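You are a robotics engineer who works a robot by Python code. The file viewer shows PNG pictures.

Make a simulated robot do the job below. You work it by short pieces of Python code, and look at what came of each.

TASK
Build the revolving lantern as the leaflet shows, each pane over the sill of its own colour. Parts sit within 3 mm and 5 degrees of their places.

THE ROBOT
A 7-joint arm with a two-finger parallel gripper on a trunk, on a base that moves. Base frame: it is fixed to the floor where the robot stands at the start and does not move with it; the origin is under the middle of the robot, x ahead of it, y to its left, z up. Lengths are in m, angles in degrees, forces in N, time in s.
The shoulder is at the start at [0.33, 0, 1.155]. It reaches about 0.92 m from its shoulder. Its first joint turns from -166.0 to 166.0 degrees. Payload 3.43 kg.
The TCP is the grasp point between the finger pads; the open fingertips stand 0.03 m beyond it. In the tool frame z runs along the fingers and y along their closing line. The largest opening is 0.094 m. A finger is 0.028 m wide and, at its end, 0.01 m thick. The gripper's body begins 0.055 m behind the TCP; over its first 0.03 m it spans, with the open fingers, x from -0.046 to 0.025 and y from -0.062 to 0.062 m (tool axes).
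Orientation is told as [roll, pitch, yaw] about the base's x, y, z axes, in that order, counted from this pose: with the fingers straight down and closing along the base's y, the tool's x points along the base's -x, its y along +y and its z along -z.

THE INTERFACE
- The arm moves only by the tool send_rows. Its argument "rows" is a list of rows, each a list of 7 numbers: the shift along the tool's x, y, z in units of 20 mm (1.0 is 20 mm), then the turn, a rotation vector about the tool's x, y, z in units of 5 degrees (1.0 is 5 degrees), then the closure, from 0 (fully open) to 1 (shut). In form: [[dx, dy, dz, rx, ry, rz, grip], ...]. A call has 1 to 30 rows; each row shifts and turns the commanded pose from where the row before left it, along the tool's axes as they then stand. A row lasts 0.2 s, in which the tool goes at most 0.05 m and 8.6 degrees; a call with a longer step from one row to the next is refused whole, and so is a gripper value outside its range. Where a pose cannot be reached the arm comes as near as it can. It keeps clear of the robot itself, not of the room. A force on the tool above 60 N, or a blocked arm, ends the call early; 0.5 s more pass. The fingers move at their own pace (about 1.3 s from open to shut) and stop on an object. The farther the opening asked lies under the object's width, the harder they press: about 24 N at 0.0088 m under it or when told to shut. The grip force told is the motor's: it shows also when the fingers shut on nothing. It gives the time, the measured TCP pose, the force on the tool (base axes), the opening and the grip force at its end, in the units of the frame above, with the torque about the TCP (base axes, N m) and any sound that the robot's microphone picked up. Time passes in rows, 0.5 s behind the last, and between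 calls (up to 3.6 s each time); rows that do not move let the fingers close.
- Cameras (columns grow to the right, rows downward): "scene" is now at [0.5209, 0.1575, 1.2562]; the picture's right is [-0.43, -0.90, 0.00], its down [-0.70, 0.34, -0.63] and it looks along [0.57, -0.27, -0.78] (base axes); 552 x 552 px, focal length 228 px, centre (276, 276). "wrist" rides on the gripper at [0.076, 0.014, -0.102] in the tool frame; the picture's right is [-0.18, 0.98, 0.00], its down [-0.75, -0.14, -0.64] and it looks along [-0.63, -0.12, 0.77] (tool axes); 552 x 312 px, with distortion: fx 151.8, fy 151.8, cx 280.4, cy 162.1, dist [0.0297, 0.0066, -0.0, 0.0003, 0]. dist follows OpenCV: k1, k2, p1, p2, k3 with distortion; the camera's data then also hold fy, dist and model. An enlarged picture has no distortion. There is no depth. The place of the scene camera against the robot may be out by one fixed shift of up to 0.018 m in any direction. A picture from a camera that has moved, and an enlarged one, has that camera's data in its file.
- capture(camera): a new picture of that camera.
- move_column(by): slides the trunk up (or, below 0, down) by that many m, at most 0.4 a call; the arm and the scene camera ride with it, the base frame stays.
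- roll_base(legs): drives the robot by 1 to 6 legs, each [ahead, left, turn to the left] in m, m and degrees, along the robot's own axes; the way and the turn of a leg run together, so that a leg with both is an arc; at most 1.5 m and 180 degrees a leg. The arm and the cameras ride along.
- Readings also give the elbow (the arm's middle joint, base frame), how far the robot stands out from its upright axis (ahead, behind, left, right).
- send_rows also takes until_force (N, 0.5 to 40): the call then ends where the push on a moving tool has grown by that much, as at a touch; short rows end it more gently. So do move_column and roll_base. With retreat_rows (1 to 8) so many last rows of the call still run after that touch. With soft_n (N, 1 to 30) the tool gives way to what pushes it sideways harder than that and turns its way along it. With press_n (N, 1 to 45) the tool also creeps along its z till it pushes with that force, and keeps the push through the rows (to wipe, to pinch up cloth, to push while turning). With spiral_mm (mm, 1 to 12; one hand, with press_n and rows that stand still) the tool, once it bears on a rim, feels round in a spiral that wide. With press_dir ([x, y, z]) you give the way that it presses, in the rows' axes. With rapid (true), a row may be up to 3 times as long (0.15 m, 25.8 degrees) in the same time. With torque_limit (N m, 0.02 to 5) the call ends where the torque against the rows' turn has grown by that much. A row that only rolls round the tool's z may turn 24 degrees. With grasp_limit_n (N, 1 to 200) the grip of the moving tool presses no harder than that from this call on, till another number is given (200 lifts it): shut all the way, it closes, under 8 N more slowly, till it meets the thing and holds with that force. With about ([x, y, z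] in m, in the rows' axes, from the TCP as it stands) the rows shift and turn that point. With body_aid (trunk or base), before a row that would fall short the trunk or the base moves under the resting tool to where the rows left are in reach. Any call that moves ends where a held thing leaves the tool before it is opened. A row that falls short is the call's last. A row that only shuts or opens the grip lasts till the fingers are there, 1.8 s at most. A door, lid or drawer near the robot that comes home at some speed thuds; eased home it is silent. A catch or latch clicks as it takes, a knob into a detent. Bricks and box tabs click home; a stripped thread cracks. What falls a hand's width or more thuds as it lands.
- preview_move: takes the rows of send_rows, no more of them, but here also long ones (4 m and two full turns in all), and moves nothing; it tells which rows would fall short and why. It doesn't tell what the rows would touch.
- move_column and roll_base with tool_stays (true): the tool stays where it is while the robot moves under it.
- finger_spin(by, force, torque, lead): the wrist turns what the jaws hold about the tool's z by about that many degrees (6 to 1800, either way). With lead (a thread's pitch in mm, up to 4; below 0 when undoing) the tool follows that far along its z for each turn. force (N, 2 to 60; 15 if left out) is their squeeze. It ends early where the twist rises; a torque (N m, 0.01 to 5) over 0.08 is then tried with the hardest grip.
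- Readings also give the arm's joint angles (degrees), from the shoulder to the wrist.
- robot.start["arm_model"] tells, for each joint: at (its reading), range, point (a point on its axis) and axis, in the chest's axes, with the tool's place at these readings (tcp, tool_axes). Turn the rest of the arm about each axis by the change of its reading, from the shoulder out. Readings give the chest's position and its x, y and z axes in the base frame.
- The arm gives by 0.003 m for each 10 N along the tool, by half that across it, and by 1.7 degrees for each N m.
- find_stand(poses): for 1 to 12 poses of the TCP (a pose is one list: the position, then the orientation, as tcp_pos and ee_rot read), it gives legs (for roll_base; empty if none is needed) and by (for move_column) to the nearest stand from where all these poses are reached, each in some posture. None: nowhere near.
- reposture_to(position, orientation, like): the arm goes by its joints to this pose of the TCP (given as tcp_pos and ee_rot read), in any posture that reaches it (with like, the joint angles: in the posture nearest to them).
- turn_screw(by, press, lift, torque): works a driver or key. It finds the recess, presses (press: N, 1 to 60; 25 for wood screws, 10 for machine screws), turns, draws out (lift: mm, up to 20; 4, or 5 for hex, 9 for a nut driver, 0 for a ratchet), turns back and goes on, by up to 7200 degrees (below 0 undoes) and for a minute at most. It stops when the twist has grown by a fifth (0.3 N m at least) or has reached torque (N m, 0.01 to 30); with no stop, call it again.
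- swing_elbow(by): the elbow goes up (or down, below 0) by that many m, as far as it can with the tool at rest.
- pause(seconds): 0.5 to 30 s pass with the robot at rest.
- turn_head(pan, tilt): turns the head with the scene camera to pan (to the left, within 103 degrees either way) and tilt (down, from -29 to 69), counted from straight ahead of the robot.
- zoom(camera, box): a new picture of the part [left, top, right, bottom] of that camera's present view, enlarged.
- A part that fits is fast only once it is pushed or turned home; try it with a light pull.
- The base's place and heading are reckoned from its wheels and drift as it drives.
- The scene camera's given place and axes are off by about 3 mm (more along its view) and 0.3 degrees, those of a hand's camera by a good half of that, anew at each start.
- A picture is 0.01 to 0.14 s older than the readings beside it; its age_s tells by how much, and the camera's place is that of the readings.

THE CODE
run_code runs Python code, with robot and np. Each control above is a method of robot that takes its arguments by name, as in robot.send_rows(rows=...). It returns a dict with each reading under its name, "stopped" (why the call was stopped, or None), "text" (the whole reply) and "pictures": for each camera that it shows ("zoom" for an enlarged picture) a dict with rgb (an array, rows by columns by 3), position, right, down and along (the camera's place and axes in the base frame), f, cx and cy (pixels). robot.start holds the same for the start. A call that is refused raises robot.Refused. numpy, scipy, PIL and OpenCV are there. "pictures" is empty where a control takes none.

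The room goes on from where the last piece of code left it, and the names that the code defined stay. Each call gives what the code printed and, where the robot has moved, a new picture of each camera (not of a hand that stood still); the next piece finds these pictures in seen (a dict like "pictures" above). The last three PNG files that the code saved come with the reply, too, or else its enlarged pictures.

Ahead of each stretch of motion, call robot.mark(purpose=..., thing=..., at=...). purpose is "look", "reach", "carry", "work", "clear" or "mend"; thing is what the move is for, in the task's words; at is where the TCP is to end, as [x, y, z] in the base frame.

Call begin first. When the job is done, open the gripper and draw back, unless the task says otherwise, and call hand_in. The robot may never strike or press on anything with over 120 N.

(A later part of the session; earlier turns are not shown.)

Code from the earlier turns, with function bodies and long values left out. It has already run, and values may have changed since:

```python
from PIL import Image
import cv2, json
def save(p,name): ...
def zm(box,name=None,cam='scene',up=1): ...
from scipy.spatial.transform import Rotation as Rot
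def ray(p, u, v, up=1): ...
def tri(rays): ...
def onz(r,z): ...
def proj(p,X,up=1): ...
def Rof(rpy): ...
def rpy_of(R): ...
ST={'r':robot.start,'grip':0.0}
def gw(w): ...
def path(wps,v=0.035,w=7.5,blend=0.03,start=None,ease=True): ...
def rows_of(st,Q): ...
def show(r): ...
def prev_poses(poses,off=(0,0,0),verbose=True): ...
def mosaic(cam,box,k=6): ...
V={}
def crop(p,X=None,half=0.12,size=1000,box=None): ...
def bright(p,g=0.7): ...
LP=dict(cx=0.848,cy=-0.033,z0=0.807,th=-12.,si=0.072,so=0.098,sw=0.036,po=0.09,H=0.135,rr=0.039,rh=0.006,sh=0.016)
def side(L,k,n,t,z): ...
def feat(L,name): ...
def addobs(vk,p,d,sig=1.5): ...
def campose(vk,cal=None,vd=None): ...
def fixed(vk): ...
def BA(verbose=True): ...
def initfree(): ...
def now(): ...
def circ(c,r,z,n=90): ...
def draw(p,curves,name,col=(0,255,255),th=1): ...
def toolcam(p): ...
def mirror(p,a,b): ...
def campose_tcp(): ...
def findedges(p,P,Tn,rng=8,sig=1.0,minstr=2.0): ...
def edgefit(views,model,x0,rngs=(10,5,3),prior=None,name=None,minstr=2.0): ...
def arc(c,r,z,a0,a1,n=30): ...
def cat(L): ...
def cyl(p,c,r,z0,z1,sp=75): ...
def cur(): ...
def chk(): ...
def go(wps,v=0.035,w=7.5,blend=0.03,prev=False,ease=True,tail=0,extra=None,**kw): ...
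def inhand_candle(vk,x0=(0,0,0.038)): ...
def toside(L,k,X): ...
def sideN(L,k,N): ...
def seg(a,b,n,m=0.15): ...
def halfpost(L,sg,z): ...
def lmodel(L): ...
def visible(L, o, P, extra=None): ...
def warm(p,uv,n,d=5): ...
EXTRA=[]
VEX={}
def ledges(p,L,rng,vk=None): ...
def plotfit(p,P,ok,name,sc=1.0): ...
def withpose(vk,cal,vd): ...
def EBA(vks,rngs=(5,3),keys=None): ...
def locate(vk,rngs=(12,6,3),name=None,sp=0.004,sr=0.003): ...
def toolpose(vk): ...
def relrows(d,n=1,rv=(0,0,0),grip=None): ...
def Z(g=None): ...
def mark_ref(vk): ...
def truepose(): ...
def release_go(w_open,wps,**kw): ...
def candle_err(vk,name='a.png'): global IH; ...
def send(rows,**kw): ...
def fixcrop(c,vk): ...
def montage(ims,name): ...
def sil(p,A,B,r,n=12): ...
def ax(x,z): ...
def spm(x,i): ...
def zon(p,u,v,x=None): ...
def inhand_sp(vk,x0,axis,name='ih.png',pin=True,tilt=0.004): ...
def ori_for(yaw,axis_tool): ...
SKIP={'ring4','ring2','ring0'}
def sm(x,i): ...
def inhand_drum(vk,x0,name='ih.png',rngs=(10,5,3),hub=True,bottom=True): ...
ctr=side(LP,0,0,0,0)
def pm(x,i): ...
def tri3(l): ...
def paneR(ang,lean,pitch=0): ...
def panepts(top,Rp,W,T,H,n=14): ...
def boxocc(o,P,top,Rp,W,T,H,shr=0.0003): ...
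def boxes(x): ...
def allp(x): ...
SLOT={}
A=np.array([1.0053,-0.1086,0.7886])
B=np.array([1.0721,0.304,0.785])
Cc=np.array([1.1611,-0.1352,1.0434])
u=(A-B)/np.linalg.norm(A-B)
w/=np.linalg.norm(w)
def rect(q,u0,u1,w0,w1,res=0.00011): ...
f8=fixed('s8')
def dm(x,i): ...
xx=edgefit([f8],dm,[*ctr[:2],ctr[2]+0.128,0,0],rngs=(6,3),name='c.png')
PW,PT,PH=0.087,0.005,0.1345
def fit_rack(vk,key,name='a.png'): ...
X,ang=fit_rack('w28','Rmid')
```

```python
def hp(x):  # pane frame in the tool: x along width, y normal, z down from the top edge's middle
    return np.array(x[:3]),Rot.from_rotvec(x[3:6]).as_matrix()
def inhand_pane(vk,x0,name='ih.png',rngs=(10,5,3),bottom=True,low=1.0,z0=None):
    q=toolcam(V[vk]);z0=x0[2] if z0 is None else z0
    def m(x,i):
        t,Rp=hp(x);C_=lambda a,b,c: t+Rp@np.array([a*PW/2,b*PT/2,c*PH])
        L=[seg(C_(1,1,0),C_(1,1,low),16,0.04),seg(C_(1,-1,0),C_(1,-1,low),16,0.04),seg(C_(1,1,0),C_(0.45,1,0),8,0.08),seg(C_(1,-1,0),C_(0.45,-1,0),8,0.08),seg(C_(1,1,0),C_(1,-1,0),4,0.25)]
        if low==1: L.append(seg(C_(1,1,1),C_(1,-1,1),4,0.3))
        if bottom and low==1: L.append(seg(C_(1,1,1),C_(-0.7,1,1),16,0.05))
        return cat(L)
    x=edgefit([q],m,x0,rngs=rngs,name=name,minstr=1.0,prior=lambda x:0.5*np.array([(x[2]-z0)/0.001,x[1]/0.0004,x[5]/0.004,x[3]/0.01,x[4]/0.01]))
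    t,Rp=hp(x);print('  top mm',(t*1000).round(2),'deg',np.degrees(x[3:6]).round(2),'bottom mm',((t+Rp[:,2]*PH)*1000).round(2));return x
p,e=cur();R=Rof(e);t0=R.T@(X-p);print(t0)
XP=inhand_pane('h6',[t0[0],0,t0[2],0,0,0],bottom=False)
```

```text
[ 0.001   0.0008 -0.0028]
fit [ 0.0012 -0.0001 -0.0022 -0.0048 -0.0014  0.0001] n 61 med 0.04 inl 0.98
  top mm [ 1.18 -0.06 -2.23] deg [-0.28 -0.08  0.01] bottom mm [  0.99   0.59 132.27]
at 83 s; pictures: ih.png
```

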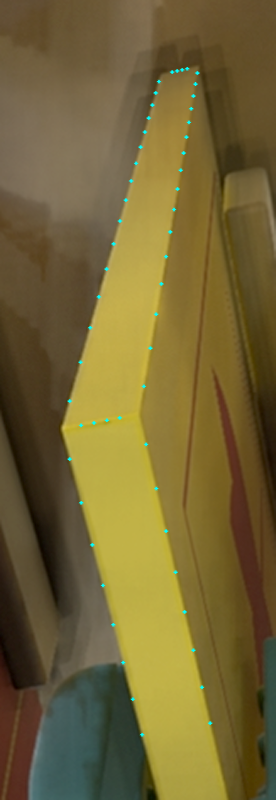

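```python
NC=0.08793
def pane_target(k,yaw,XP,h):
    """tool pose that puts the held pane upright over side k with its lower edge h above the post tops"""
    t,Rp=hp(XP);Rw=Rof([0,0,yaw])@Rp.T
    e=rpy_of(Rw);e[2]+=360*np.round((yaw-e[2])/360)
    return side(LP,k,NC,0,LP['H']+h)-Rw@(t+Rp[:,2]*PH),e
def yaw_for(k,near=-107):
    y=LP['th']+60*k-90;return y+180*np.round((near-y)/180)
def carry_pane(k,XP):
    p,e=cur();yaw=yaw_for(k);tgt,eo=pane_target(k,yaw,XP,0.012);print(tgt,eo)
    robot.mark(purpose='carry',thing='yellow pane' if k%2==0 else 'red pane',at=[float(tgt[0]),float(tgt[1]),0.935])
    return go([([p[0],p[1],0.955],e),([p[0],p[1],1.099],e),([tgt[0],tgt[1],1.099],eo),(tgt,eo)],blend=[0.005,0.03,0.02],v=0.032,w=6.5)
def pane_err(vk,k,name='a.png',fit=True,low=1.0):
    global XP
    V[vk]=mosaic('wrist',[150,0,400,190],k=6);VEX[vk]=(list(EXTRA),set(SKIP))
    tp,R=locate(vk,name=name,rngs=(16,8,4,3));mark_ref(vk)
    if fit: XP=inhand_pane(vk,XP,rngs=(6,3),low=low)
    return pane_report(tp,R,k)
def pane_report(tp,R,k):
    t,Rp=hp(XP);out=[]
    for sx in(1,-1):
        c=toside(LP,k,tp+R@(t+Rp@np.array([sx*PW/2,0,PH])));out.append(c-[NC,np.sign(c[1])*PW/2,LP['H']])
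    top=toside(LP,k,tp+R@t)-[NC,0,0]
    print('near corner n,t,h',(out[0]*1000).round(2),'far',(out[1]*1000).round(2),'top',(top*1000).round(2))
    return out,top,tp,R
SKIP={'ring4','ring2','ring0','sock'};EXTRA=[(0,(-0.052,-0.052,0.03),(0.052,0.052,0.104))]
r=carry_pane(0,XP)
E_=pane_err('w29',0)
```

```text
[ 0.9461 -0.0485  1.0854] [  -0.2753    0.0816 -102.0435]
t 86.1 tcp [0.9451, -0.0488, 1.0856] rot [-0.2, 0.2, -102.0] F [-0.4, -0.2, -0.5] M [-0.01, -0.03, 0.0] w 0.0086 gf 23.5 
  q [-42.3, 84.1, 83.1, 93.8, -84.6, -97.4, 51.1] elbow [0.7606, 0.2227, 1.2543] stopped None
   ["joints allow a turn about the tool's z of: [120.0, -220.0]"]
   meas-cmd mm [-1.7 -4.3 -1. ] deg [ 0.06 -0.3  -0.2 ]
pose [ 0.947  -0.0496  1.0861] [  -0.17    0.01 -101.84]
   err mm [ 0.9 -1.1  0.7]
locate w29 shift mm [-0.68  0.05 -0.04] deg [ 0.03  0.03 -0.11] n 127 inl 0.94
fit [ 0.0013 -0.     -0.002  -0.0046 -0.0022  0.0011] n 73 med 0.16 inl 0.85
  top mm [ 1.31 -0.02 -2.04] deg [-0.26 -0.13  0.06] bottom mm [  1.01   0.6  132.46]
near corner n,t,h [ 0.39 -1.04 12.38] far [ 0.45 -1.04 12.52] top [  0.29  -0.82 286.61]
at 86 s; pictures: scene, wrist, a.png, ih.png
```

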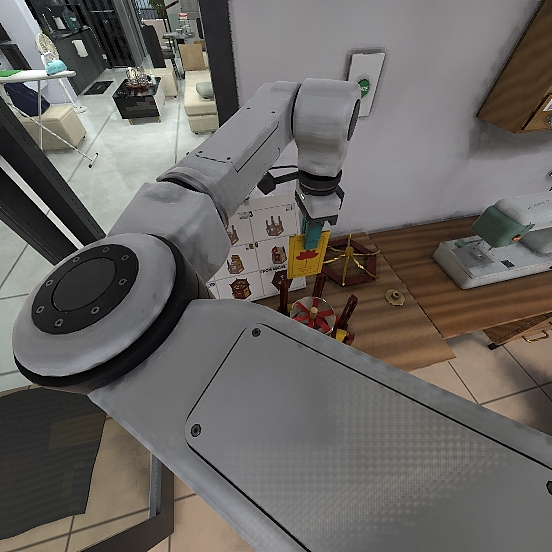

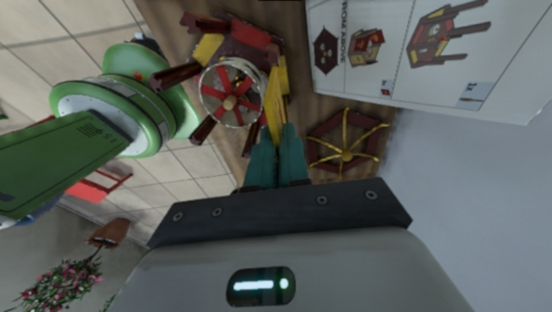

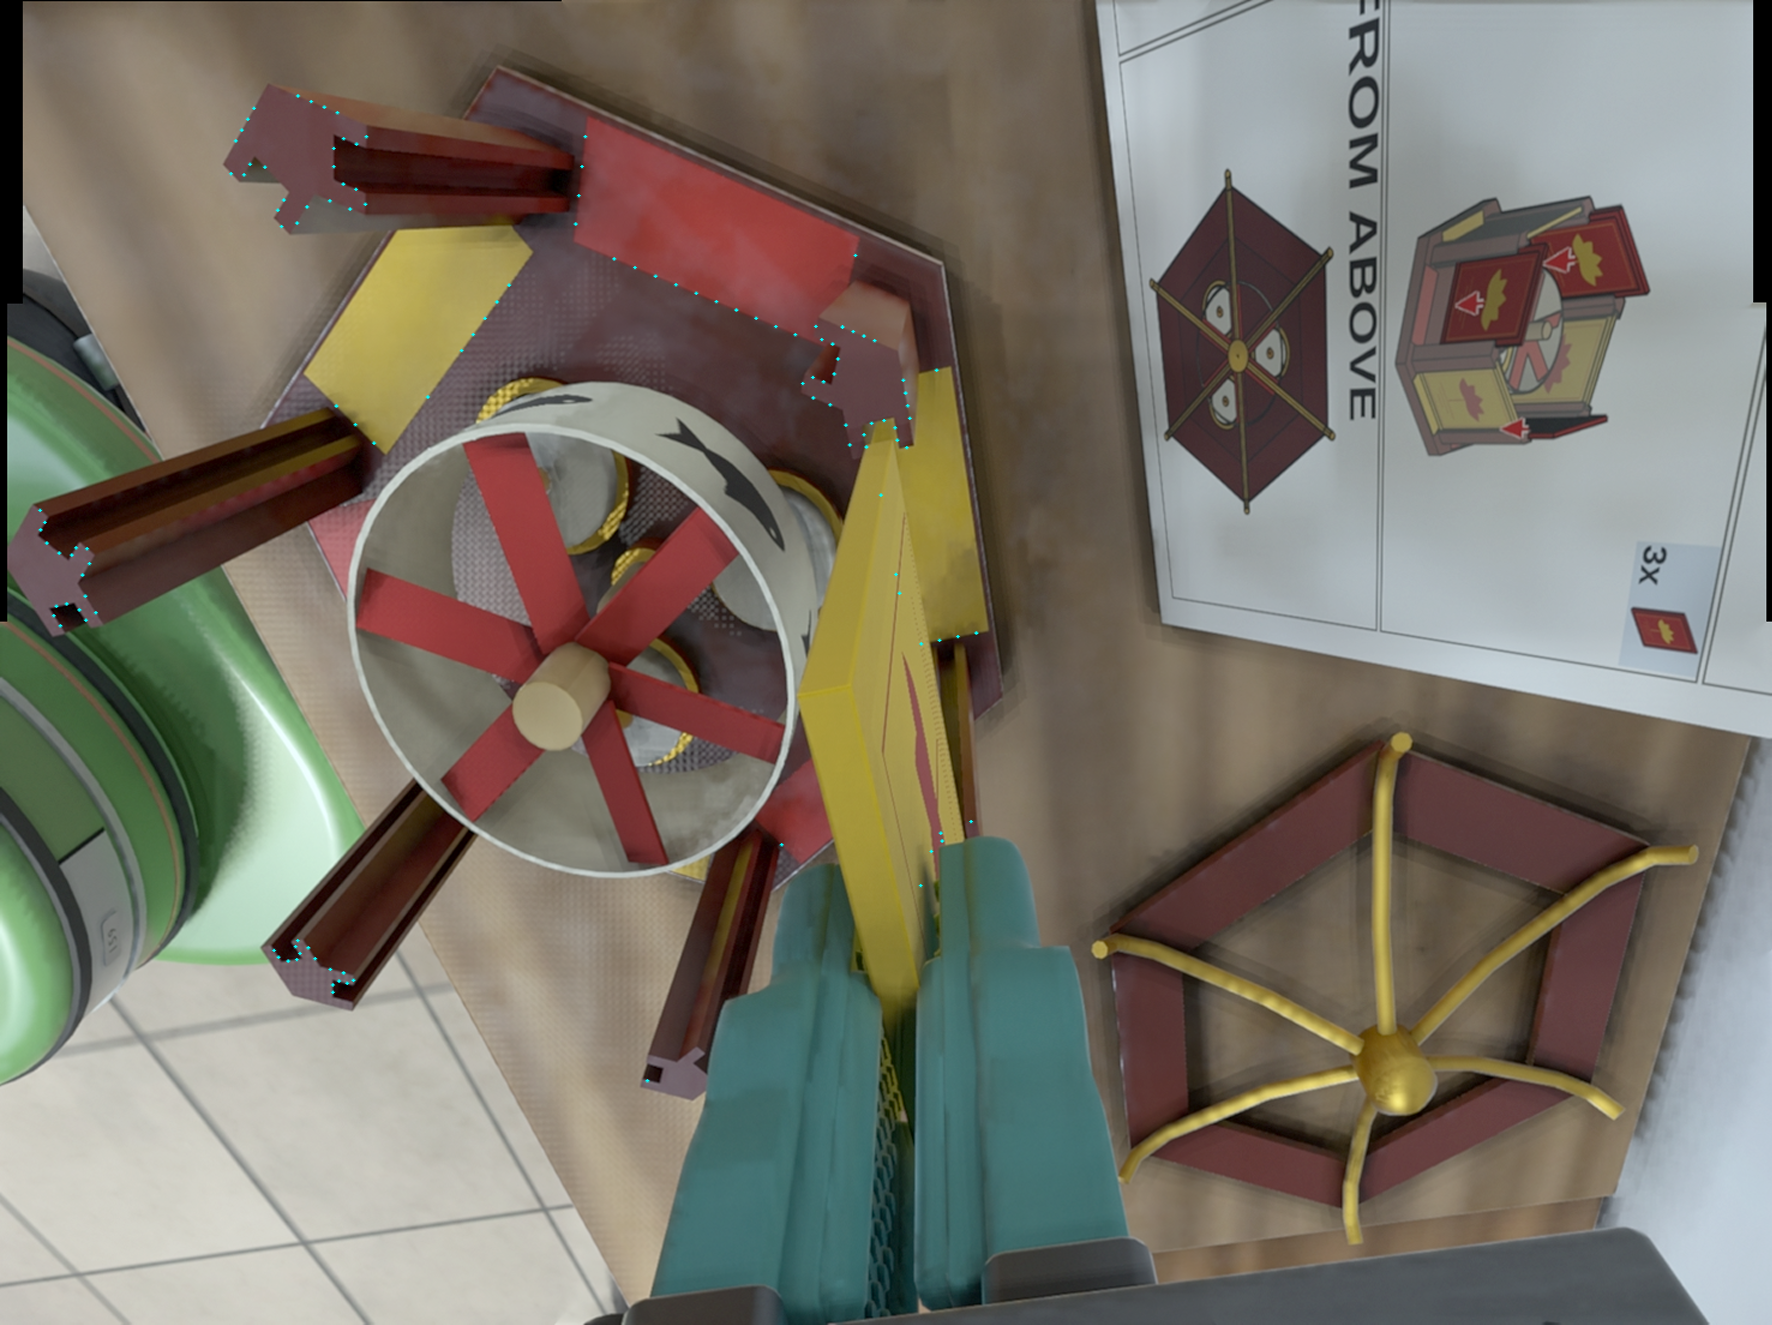

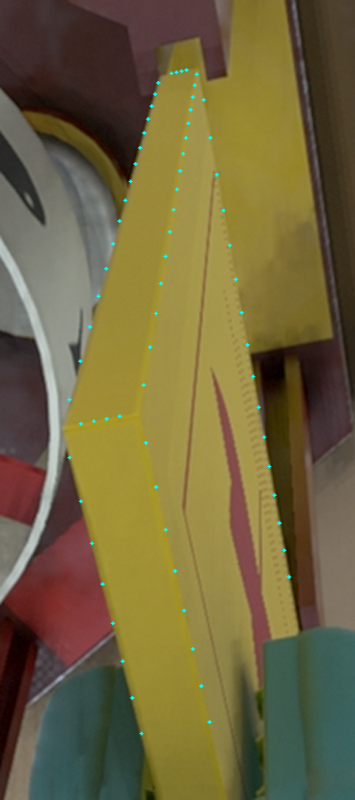

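```python
def sidevec(k,n,t,z=0): return side(LP,k,n,t,z)-side(LP,k,0,0,0)
def corr(E_,k,gain=1.0):
    (a,b),top,tp,R=E_;m=(a+b)/2
    t,Rp=hp(XP);tn=toside(LP,k,tp+R@(t+Rp@np.array([PW/2,0,PH])))[1]
    dyaw=np.degrees((a[0]-b[0])/(np.sign(tn)*PW))
    return sidevec(k,-m[0]*gain,-m[1]*gain),m[2],dyaw
d,h,dyaw=corr(E_,0);print(d,h,dyaw)
r=send(relrows(d+[0,0,(0.003-h)*0.5],1)+relrows([0,0,(0.003-h)*0.5],1))
E_=pane_err('w30',0,name=None)
V['s10']=mosaic('scene',[258,215,350,307]);save(bright(V['s10']),'b.png')
```

```text
[-0.0002  0.0011  0.    ] 0.012447426288464652 -0.04134734464510098
t 86.8 tcp [0.9466, -0.0481, 1.0767] rot [-0.1, 0.0, -101.8] F [-0.7, 0.0, -0.3] M [0.04, -0.01, -0.02] w 0.0086 gf 24.1 
  q [-42.6, 83.3, 83.7, 93.8, -83.7, -96.8, 51.3] elbow [0.7601, 0.2216, 1.2451] stopped None
   ["joints allow a turn about the tool's z of: [120.0, -220.0]"]
   meas-cmd mm [-2.5 -3.2 -1.3] deg [ 0.14 -0.27 -0.25]
locate w30 shift mm [ 0.38 -0.21  0.01] deg [-0.04  0.01  0.06] n 115 inl 0.93
fit [ 0.0013 -0.0001 -0.0019 -0.0054  0.0005  0.0035] n 72 med 0.26 inl 0.88
  top mm [ 1.28 -0.11 -1.91] deg [-0.31  0.03  0.2 ] bottom mm [  1.34   0.62 132.59]
near corner n,t,h [0.19 0.99 2.82] far [0.23 0.99 2.72] top [  0.02   0.84 276.93]
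at 87 s; pictures: scene, wrist, ih.png, b.png
```

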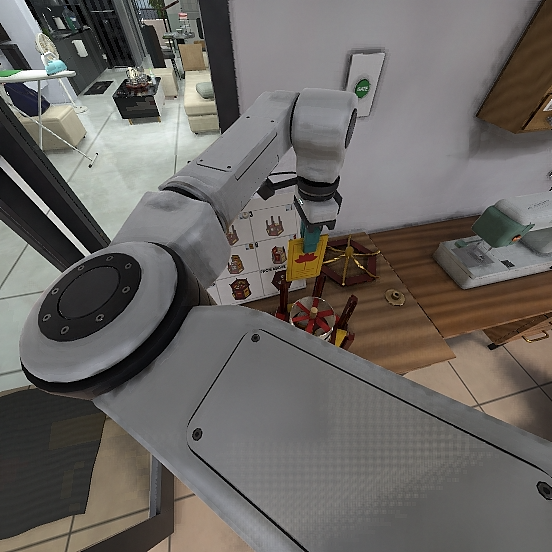

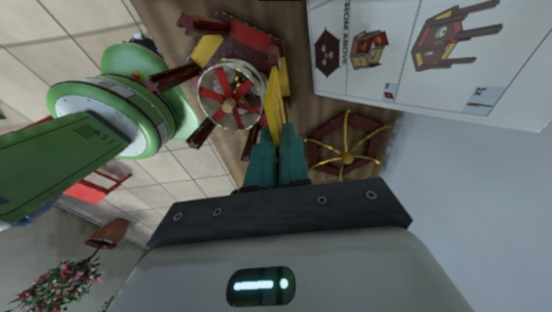

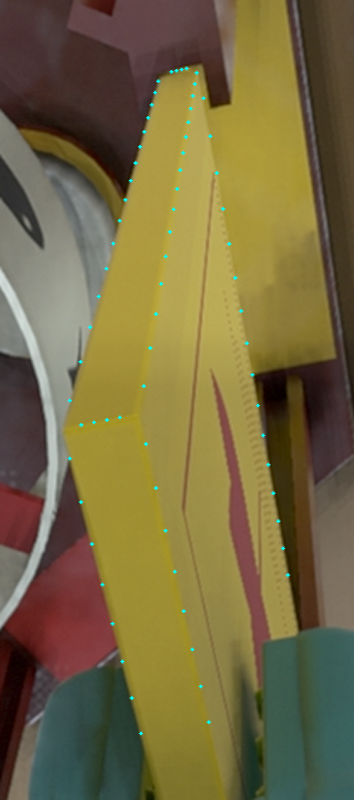

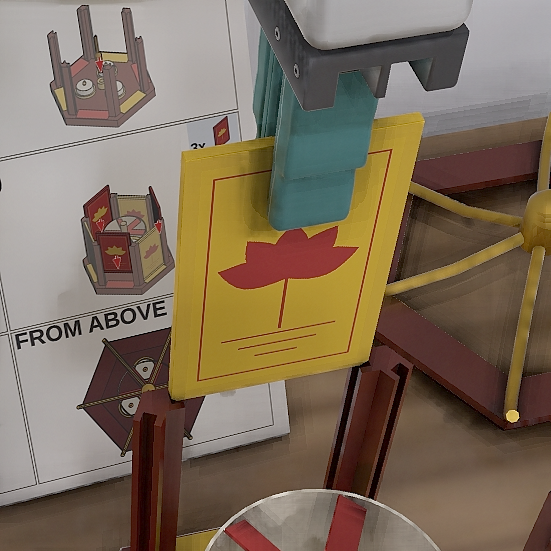

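```python
r=send(relrows(sidevec(0,-0.0001,-0.0005,-0.0005),1)+relrows([0,0,-0.012],4),until_force=3)
E_=pane_err('w31',0,name=None,fit=False)
save(bright(crop(V['w31'],box=[640,280,860,620],size=600)),'a.png')
V['s11']=mosaic('scene',[258,215,350,307]);save(bright(V['s11']),'b.png')
```

```text
t 88.2 tcp [0.9463, -0.0472, 1.0649] rot [-0.1, 0.0, -101.8] F [-0.3, 0.2, 0.1] M [0.03, 0.03, -0.01] w 0.0086 gf 23.7 
  q [-42.8, 83.2, 85.2, 93.9, -83.6, -95.3, 51.3] elbow [0.7607, 0.2223, 1.2435] stopped None
   ["joints allow a turn about the tool's z of: [120.0, -230.0]"]
   meas-cmd mm [-2.  -3.7  0.3] deg [ 0.12 -0.47 -0.23]
locate w31 shift mm [ 0.16  0.74 -0.83] deg [-0.03  0.19  0.03] n 93 inl 0.98
near corner n,t,h [-0.05  0.99 -8.83] far [-0.04  0.99 -8.94] top [ -0.28   0.83 265.28]
at 88 s; pictures: scene, wrist, a.png, b.png
```

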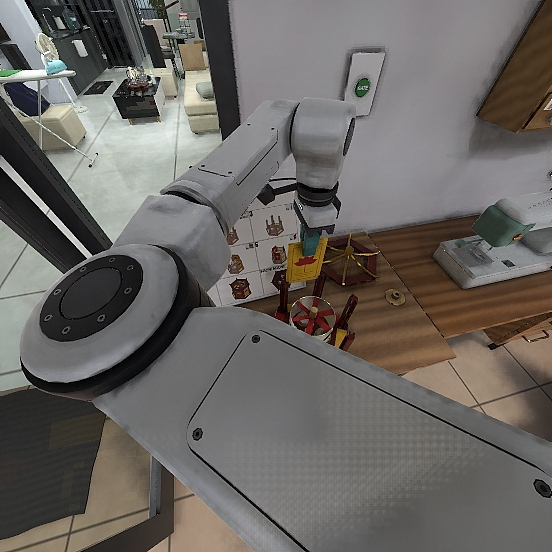

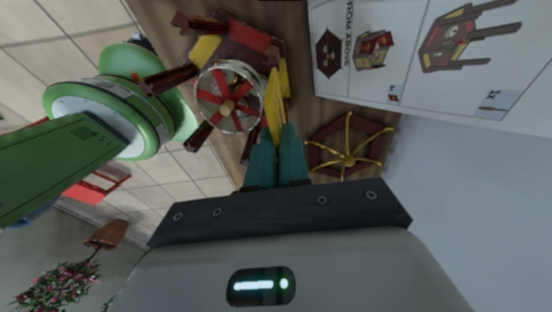

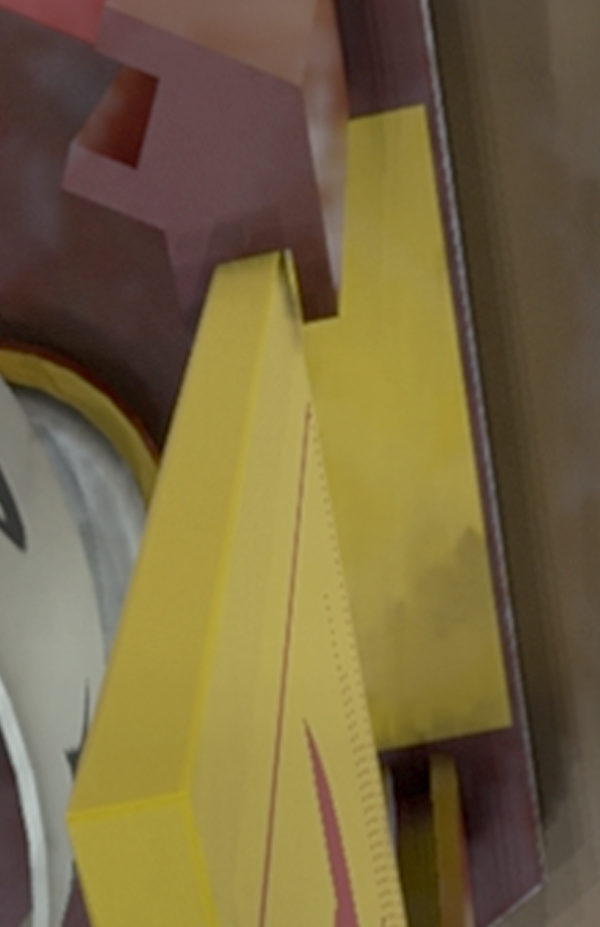

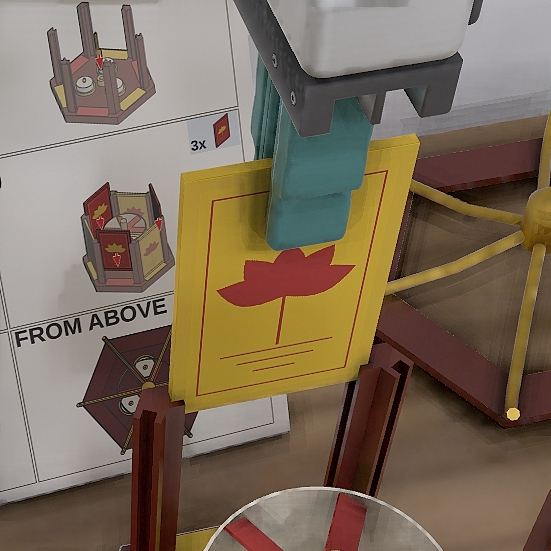

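```python
d,h,dyaw=corr(E_,0);rest=LP['H']+h+0.003
r=send(relrows(sidevec(0,0.0001,-0.0006,-rest),14),until_force=6)
V['w32']=mosaic('wrist',[100,0,400,190],k=5);VEX['w32']=(list(EXTRA),set(SKIP))
tp,R=locate('w32',name='a.png',rngs=(12,6,3));mark_ref('w32');E_=pane_report(tp,R,0)
```

```text
t 94.1 tcp [0.9437, -0.0478, 0.9375] rot [-0.1, 0.1, -101.8] F [0.3, 0.5, 1.3] M [0.02, -0.02, -0.01] w 0.0086 gf 23.8 
  q [-43.0, 72.6, 93.6, 89.8, -72.5, -86.8, 54.0] elbow [0.7458, 0.2128, 1.1747] stopped stopped in row 14: the force on the tool changed by as much as was asked; the commanded pose now lies on the row's line, as far along as the tool got
   ["joints allow a turn about the tool's z of: [120.0, -240.0]", "stopped in row 14: the force on the tool changed by as much as was asked; the commanded pose now lies on the row's line, as far along as the tool got"]
   meas-cmd mm [-1.8 -1.9  0.3] deg [ 0.15 -0.34 -0.34]
locate w32 shift mm [ 0.4  -1.47 -0.75] deg [0.03 0.07 0.01] n 53 inl 0.96
near corner n,t,h [  -0.2    -0.08 -135.99] far [  -0.38   -0.08 -136.22] top [ -0.46  -0.43 138.06]
at 94 s; pictures: scene, wrist, a.png
```

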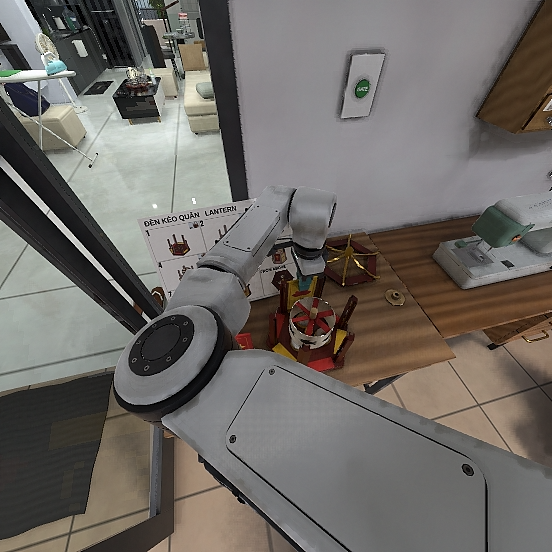

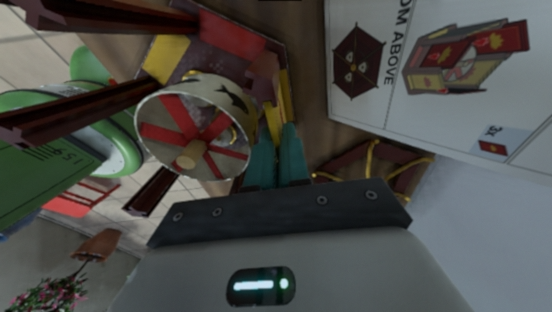

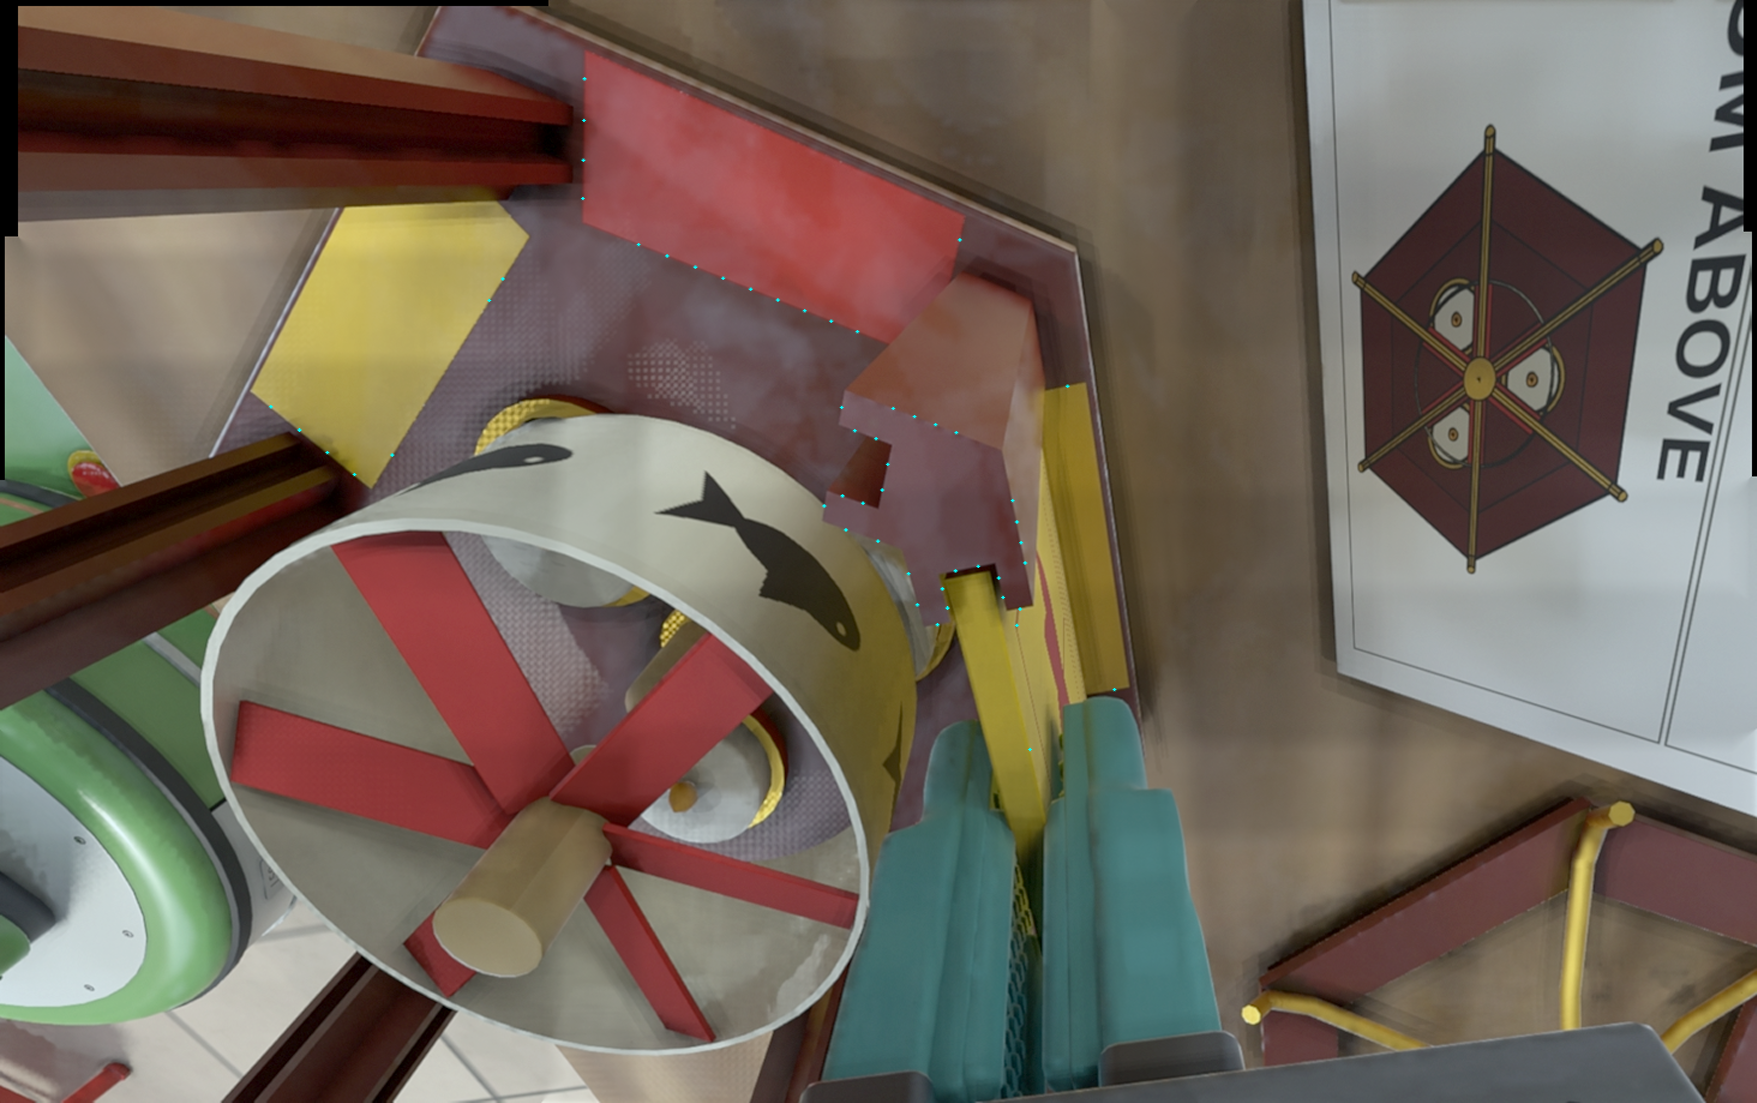

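```python
VEX['s10']=(list(EXTRA),set(SKIP));locate('s10',sp=0.002,sr=0.001)
q=fixed('s10');n0=sidevec(0,1,0)
def onplane(r,X,n): o,d=r;return o+d*((X-o)@n)/(d@n)
face=side(LP,0,NC-0.0023,0,0)
for uv in[(183,156),(424,118),(172,401),(368,362)]: print((toside(LP,0,onplane(ray(q,*uv),face,n0))*1000).round(1))
V['s12']=mosaic('scene',[258,255,350,347]);save(bright(V['s12']),'b.png')
q=fixed('w32');c=crop(q,box=[740,280,1000,640],size=700)
draw(bright(c),[np.array([side(LP,0,NC+0.0023,t,z) for t in(-0.039,0.039)]) for z in(0,0.0036)],'a.png')
```

```text
locate s10 shift mm [ 0.11  0.02 -0.21] deg [0. 0. 0.] n 41 inl 0.83
[ 85.6  44.7 278.3]
[ 85.6 -42.6 277.3]
[ 85.6  43.6 140.4]
[ 85.6 -43.1 141.1]
at 94 s; pictures: b.png, a.png
```

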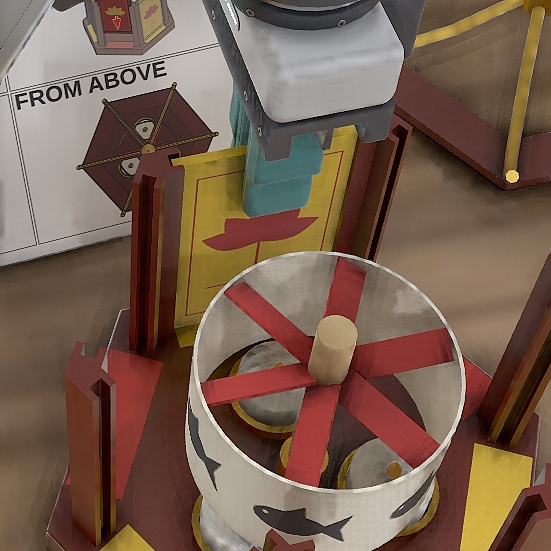

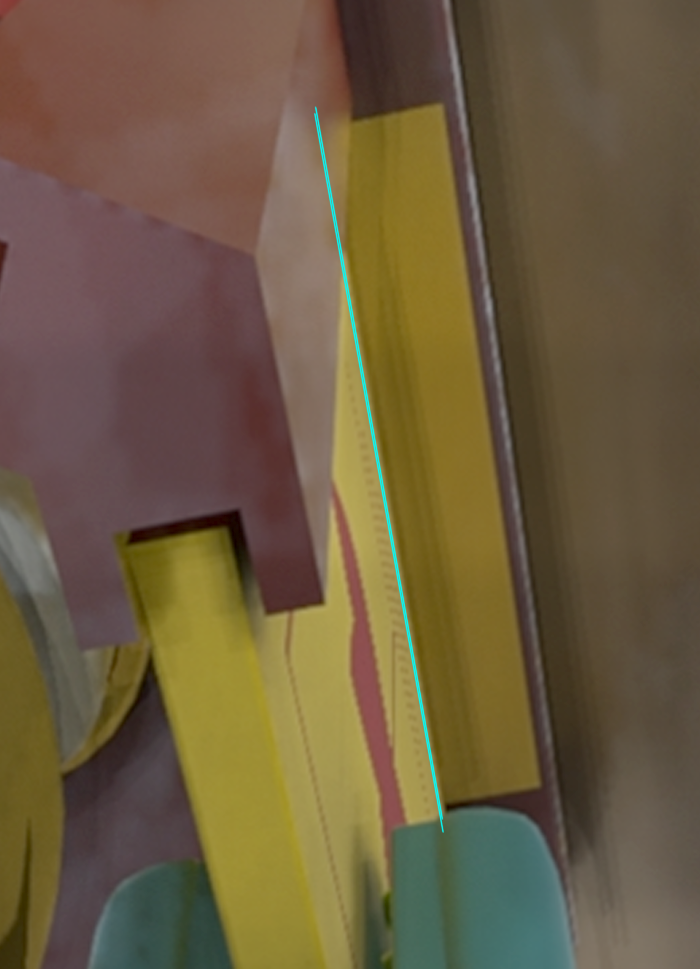

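```python
PH=0.138;XP0=XP.copy()
def pane_box(k): return (k,(NC-0.003,-0.044,0.0005),(NC+0.003,0.044,0.1385))
def to_rack(key,colour,vk):
    p,e=cur();sl=SLOT[key][0];y0=ST['yaw']
    robot.mark(purpose='reach',thing=colour+' pane',at=[float(sl[0]),float(sl[1]),0.927])
    r=release_go(0.0225,[([p[0],p[1],0.965],[e[0],e[1],y0]),([p[0],p[1],0.997],[0,0,y0+(-107-y0)*0.1]),([sl[0],sl[1],0.997],[0,0,-107.05+(y0+107)*0.05]),([sl[0],sl[1],0.968],[0,0,-107.05])],blend=[0.003,0.018,0.028],tail=0)
    V[vk]=mosaic('wrist',[225,20,335,190],k=6)
    return fit_rack(vk,key)
def grasp_pane(X,vk):
    global XP
    r=go([([X[0],X[1],0.9265],[0,0,-107.03])],v=0.02,extra=Z()+Z(1.0))
    V[vk]=mosaic('wrist',[234,30,326,190],k=6);p,e=cur();t0=Rof(e).T@(np.r_[X[:2],0.9273]-p);print(t0)
    XP=inhand_pane(vk,[t0[0],0,t0[2],-0.003,0,0],bottom=False);return r
EXTRA.append(pane_box(0))
X,ang=to_rack('Lnear','yellow','w33')
V['s13']=mosaic('scene',[258,260,360,380]);save(bright(V['s13']),'b.png')
```

```text
t 98.1 tcp [0.8327, 0.2989, 0.9662] rot [-0.1, -0.3, -106.8] F [0.2, -0.2, -0.2] M [0.01, -0.01, -0.02] w 0.0228 gf 0.1 
  q [-88.3, 77.3, 95.1, 93.0, -77.3, -85.9, 101.1] elbow [0.5104, 0.3604, 1.2062] stopped None
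   ["joints allow a turn about the tool's z of: [70.0, -280.0]"]
   meas-cmd mm [-0.7 -2.5  0.3] deg [-0.12 -0.11 -0.07]
pose [0.8332 0.2988 0.9677] [  -0.14   -0.33 -106.78]
   err mm [-0.8 -1.2 -0.3]
fit [  0.8369   0.2994   0.9273 -17.0468   1.8442] n 57 med 0.05 inl 0.96
slot seen - stored mm [-1.1  0.6  0.2]
at 98 s; pictures: scene, wrist, a.png, b.png
```

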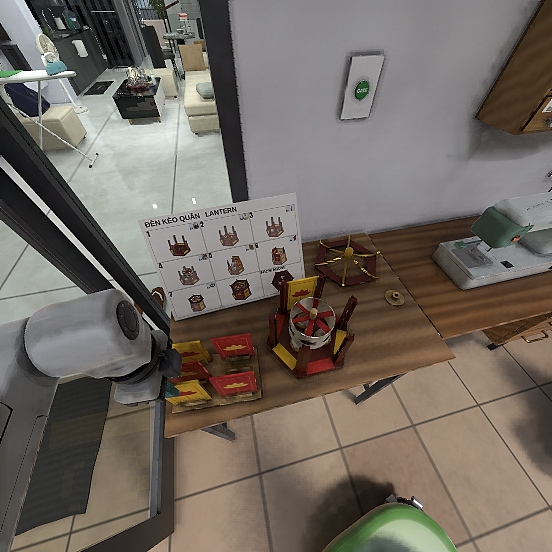

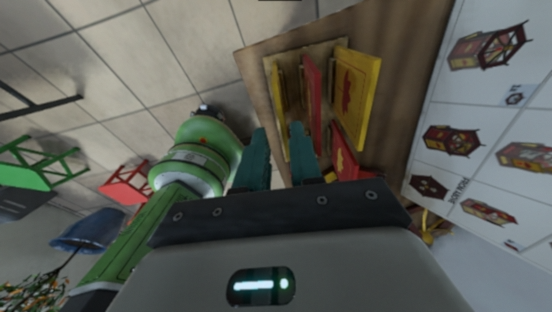

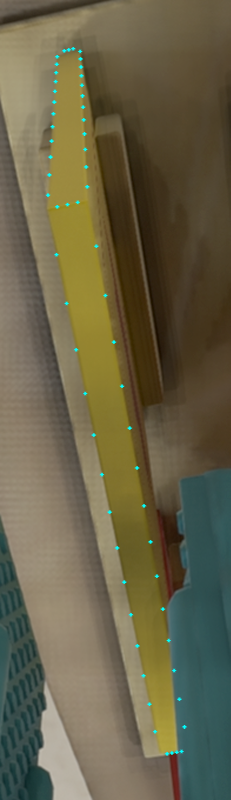

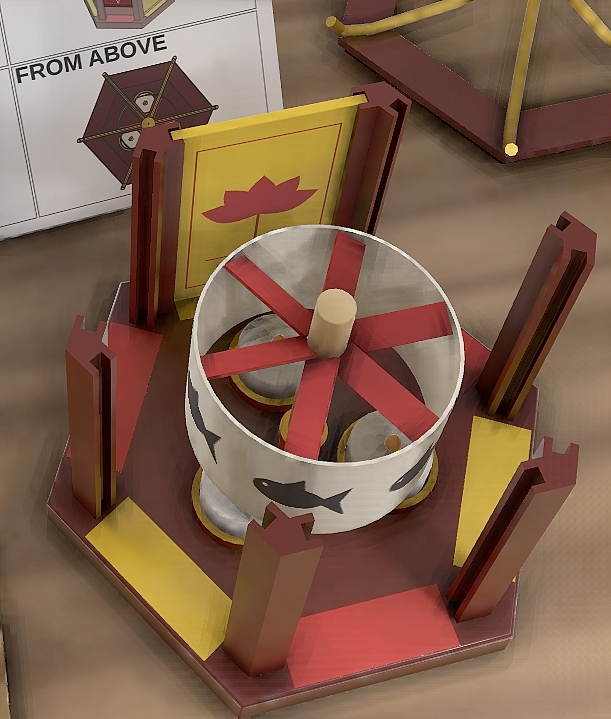

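```python
nrm=np.array([np.cos(np.radians(-17.05)),np.sin(np.radians(-17.05)),0])
r=grasp_pane(X+0.0006*nrm,'h7')
assert 0.006<r['grip_width']<0.011
r=carry_pane(2,XP)
E_=pane_err('w34',2,fit=False)
x_=inhand_pane('w34',XP,rngs=(6,3))
```

```text
t 99.9 tcp [0.8357, 0.3013, 0.9256] rot [-0.1, 0.2, -107.4] F [0.9, 0.1, -0.2] M [-0.02, -0.01, 0.01] w 0.0087 gf 23.9 
  q [-87.7, 74.9, 98.3, 90.2, -74.5, -82.1, 102.6] elbow [0.515, 0.3557, 1.1859] stopped None
   ['mean force: [0.19, 0.3, -0.07]', "joints allow a turn about the tool's z of: [70.0, -290.0]"]
   meas-cmd mm [ 0.6 -2.8 -0.4] deg [ 0.09 -0.06 -0.37]
pose [0.8348 0.3002 0.9259] [  -0.11    0.18 -107.33]
   err mm [ 1.3 -0.2 -0.6]
[-0.0001 -0.0013 -0.0014]
fit [-0.0012 -0.0002 -0.0006  0.0071  0.0184  0.0052] n 58 med 0.23 inl 0.97
  top mm [-1.23 -0.24 -0.58] deg [0.41 1.05 0.3 ] bottom mm [  1.31  -1.21 137.39]
[0.8344 0.0548 1.0906] [   0.403    -1.053  -161.7565]
t 103.6 tcp [0.8338, 0.0547, 1.0918] rot [0.3, -1.0, -162.0] F [0.3, -0.3, -1.0] M [-0.02, -0.01, -0.04] w 0.0087 gf 23.6 
  q [-66.1, 81.8, 82.7, 116.4, -86.9, -100.2, 112.2] elbow [0.6427, 0.3188, 1.241] stopped None
   ["joints allow a turn about the tool's z of: [20.0, -280.0]"]
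   meas-cmd mm [-1.8 -3.9  0.3] deg [ 0.11 -0.17 -0.53]
pose [0.8338 0.054  1.0916] [   0.42   -0.94 -161.91]
   err mm [-0.7 -0.8  1. ]
locate w34 shift mm [1.1  0.03 0.08] deg [ 0.09  0.13 -0.09] n 108 inl 0.93
near corner n,t,h [-0.48 -0.04 13.25] far [-0.11 -0.04 13.23] top [ -0.56  -0.01 290.9 ]
fit [-0.0011 -0.     -0.002   0.0162 -0.0079  0.0004] n 77 med 0.14 inl 0.97
  top mm [-1.13 -0.04 -2.04] deg [ 0.93 -0.45  0.02] bottom mm [ -2.21  -2.28 135.93]
at 104 s; pictures: scene, wrist, a.png, ih.png
```

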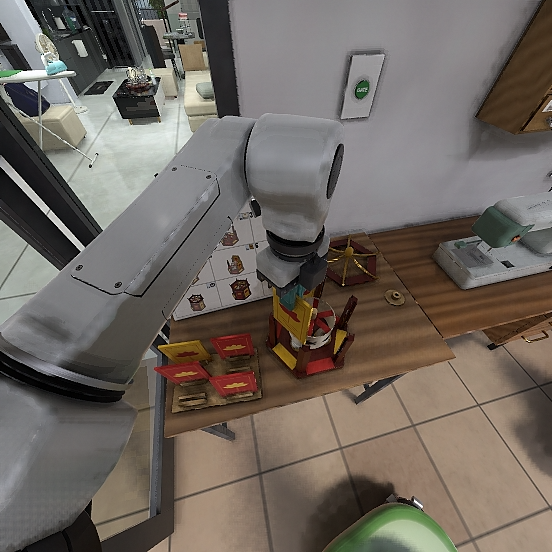

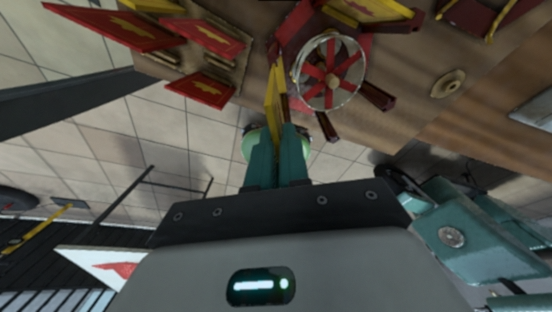

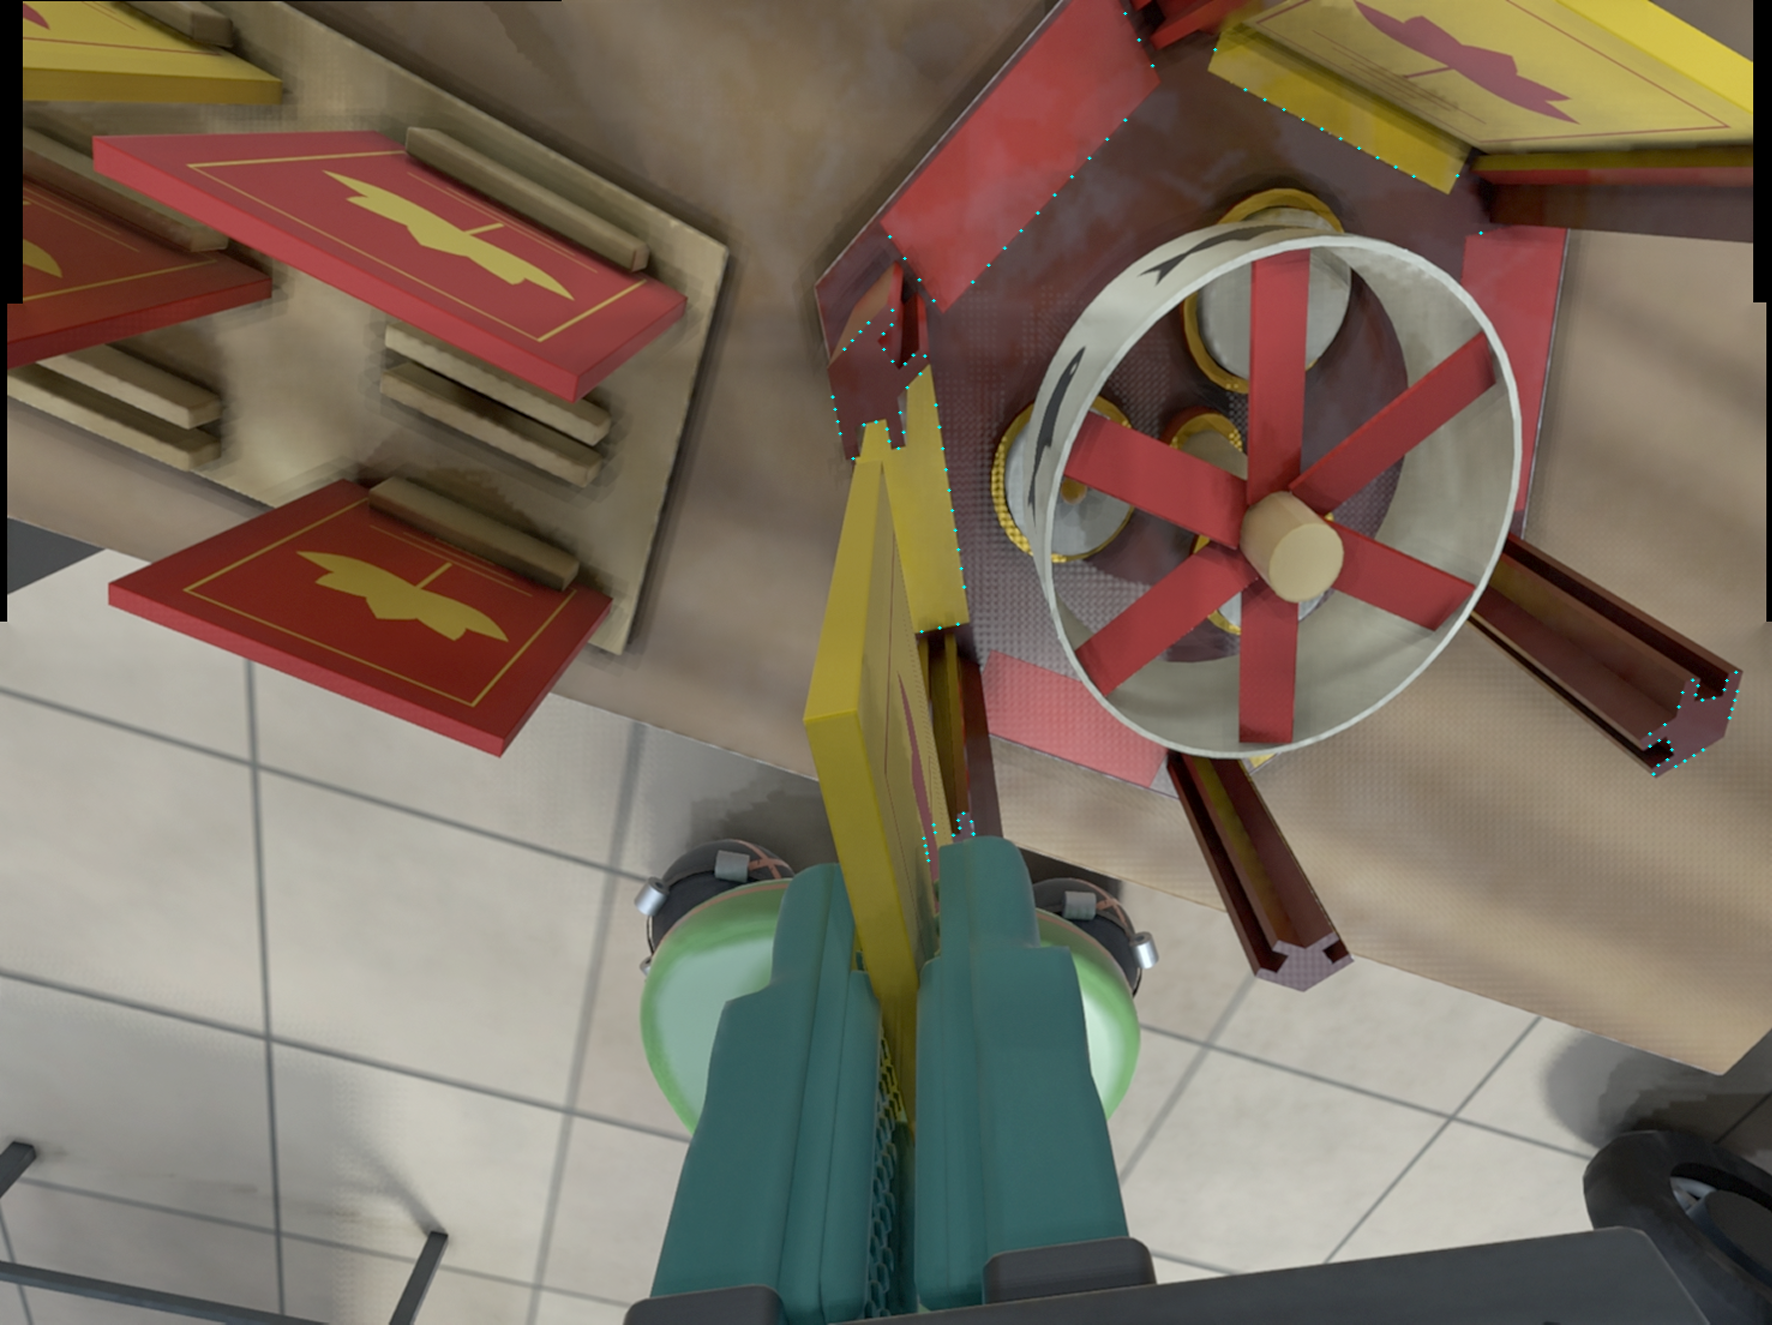

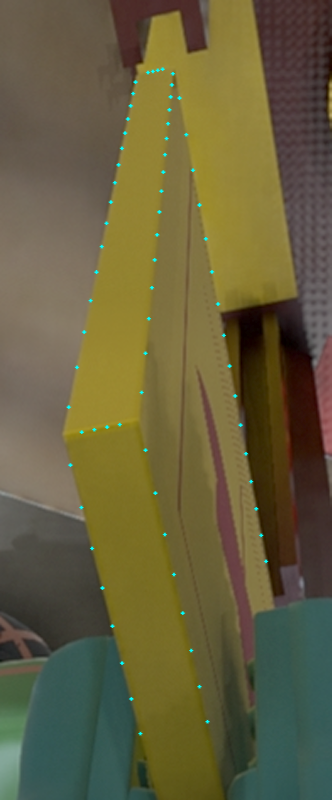

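```python
XP=x_;tp,R=toolpose('w34');E_=pane_report(tp,R,2)
def pane_world(tp,R,x):
    t,Rp=hp(x);return lambda a,b,c: tp+R@(t+Rp@np.array([a*PW/2,b*PT/2,c*PH]))
def scene_check(vk,tp,R,name='b.png',X=None):
    C_=pane_world(tp,R,XP);sp=robot.capture(camera='scene')['pictures']['scene']
    uv=proj(sp,np.array([C_(1,0,1),C_(-1,0,1),side(LP,0,0,0,0.1)]))+[4,4];c=(uv.min(0)+uv.max(0))/2
    V[vk]=mosaic('scene',[c[0]-55,c[1]-55,c[0]+55,c[1]+55]);VEX[vk]=(list(EXTRA),set(SKIP));locate(vk,sp=0.002,sr=0.001)
    q=crop(fixed(vk),C_(0,0,0.85),0.06,1000)
    draw(bright(q),[np.array([C_(1,b,0),C_(1,b,1),C_(-1,b,1),C_(-1,b,0),C_(1,b,0)]) for b in(1,-1)],name)
scene_check('s14',tp,R)
C_=pane_world(tp,R,XP);q=crop(fixed('w34'),C_(1,0,1),0.018,800)
draw(bright(q),[np.array([C_(1,1,0.9),C_(1,1,1),C_(1,-1,1),C_(1,-1,0.9)])],'a.png')
```

```text
near corner n,t,h [ 0.8   3.47 13.63] far [ 0.76  3.44 15.89] top [ -0.75  -0.14 292.37]
locate s14 shift mm [ 1.08 -0.03 -0.04] deg [ 0.01 -0.01 -0.1 ] n 95 inl 0.96
at 104 s; pictures: b.png, a.png
```

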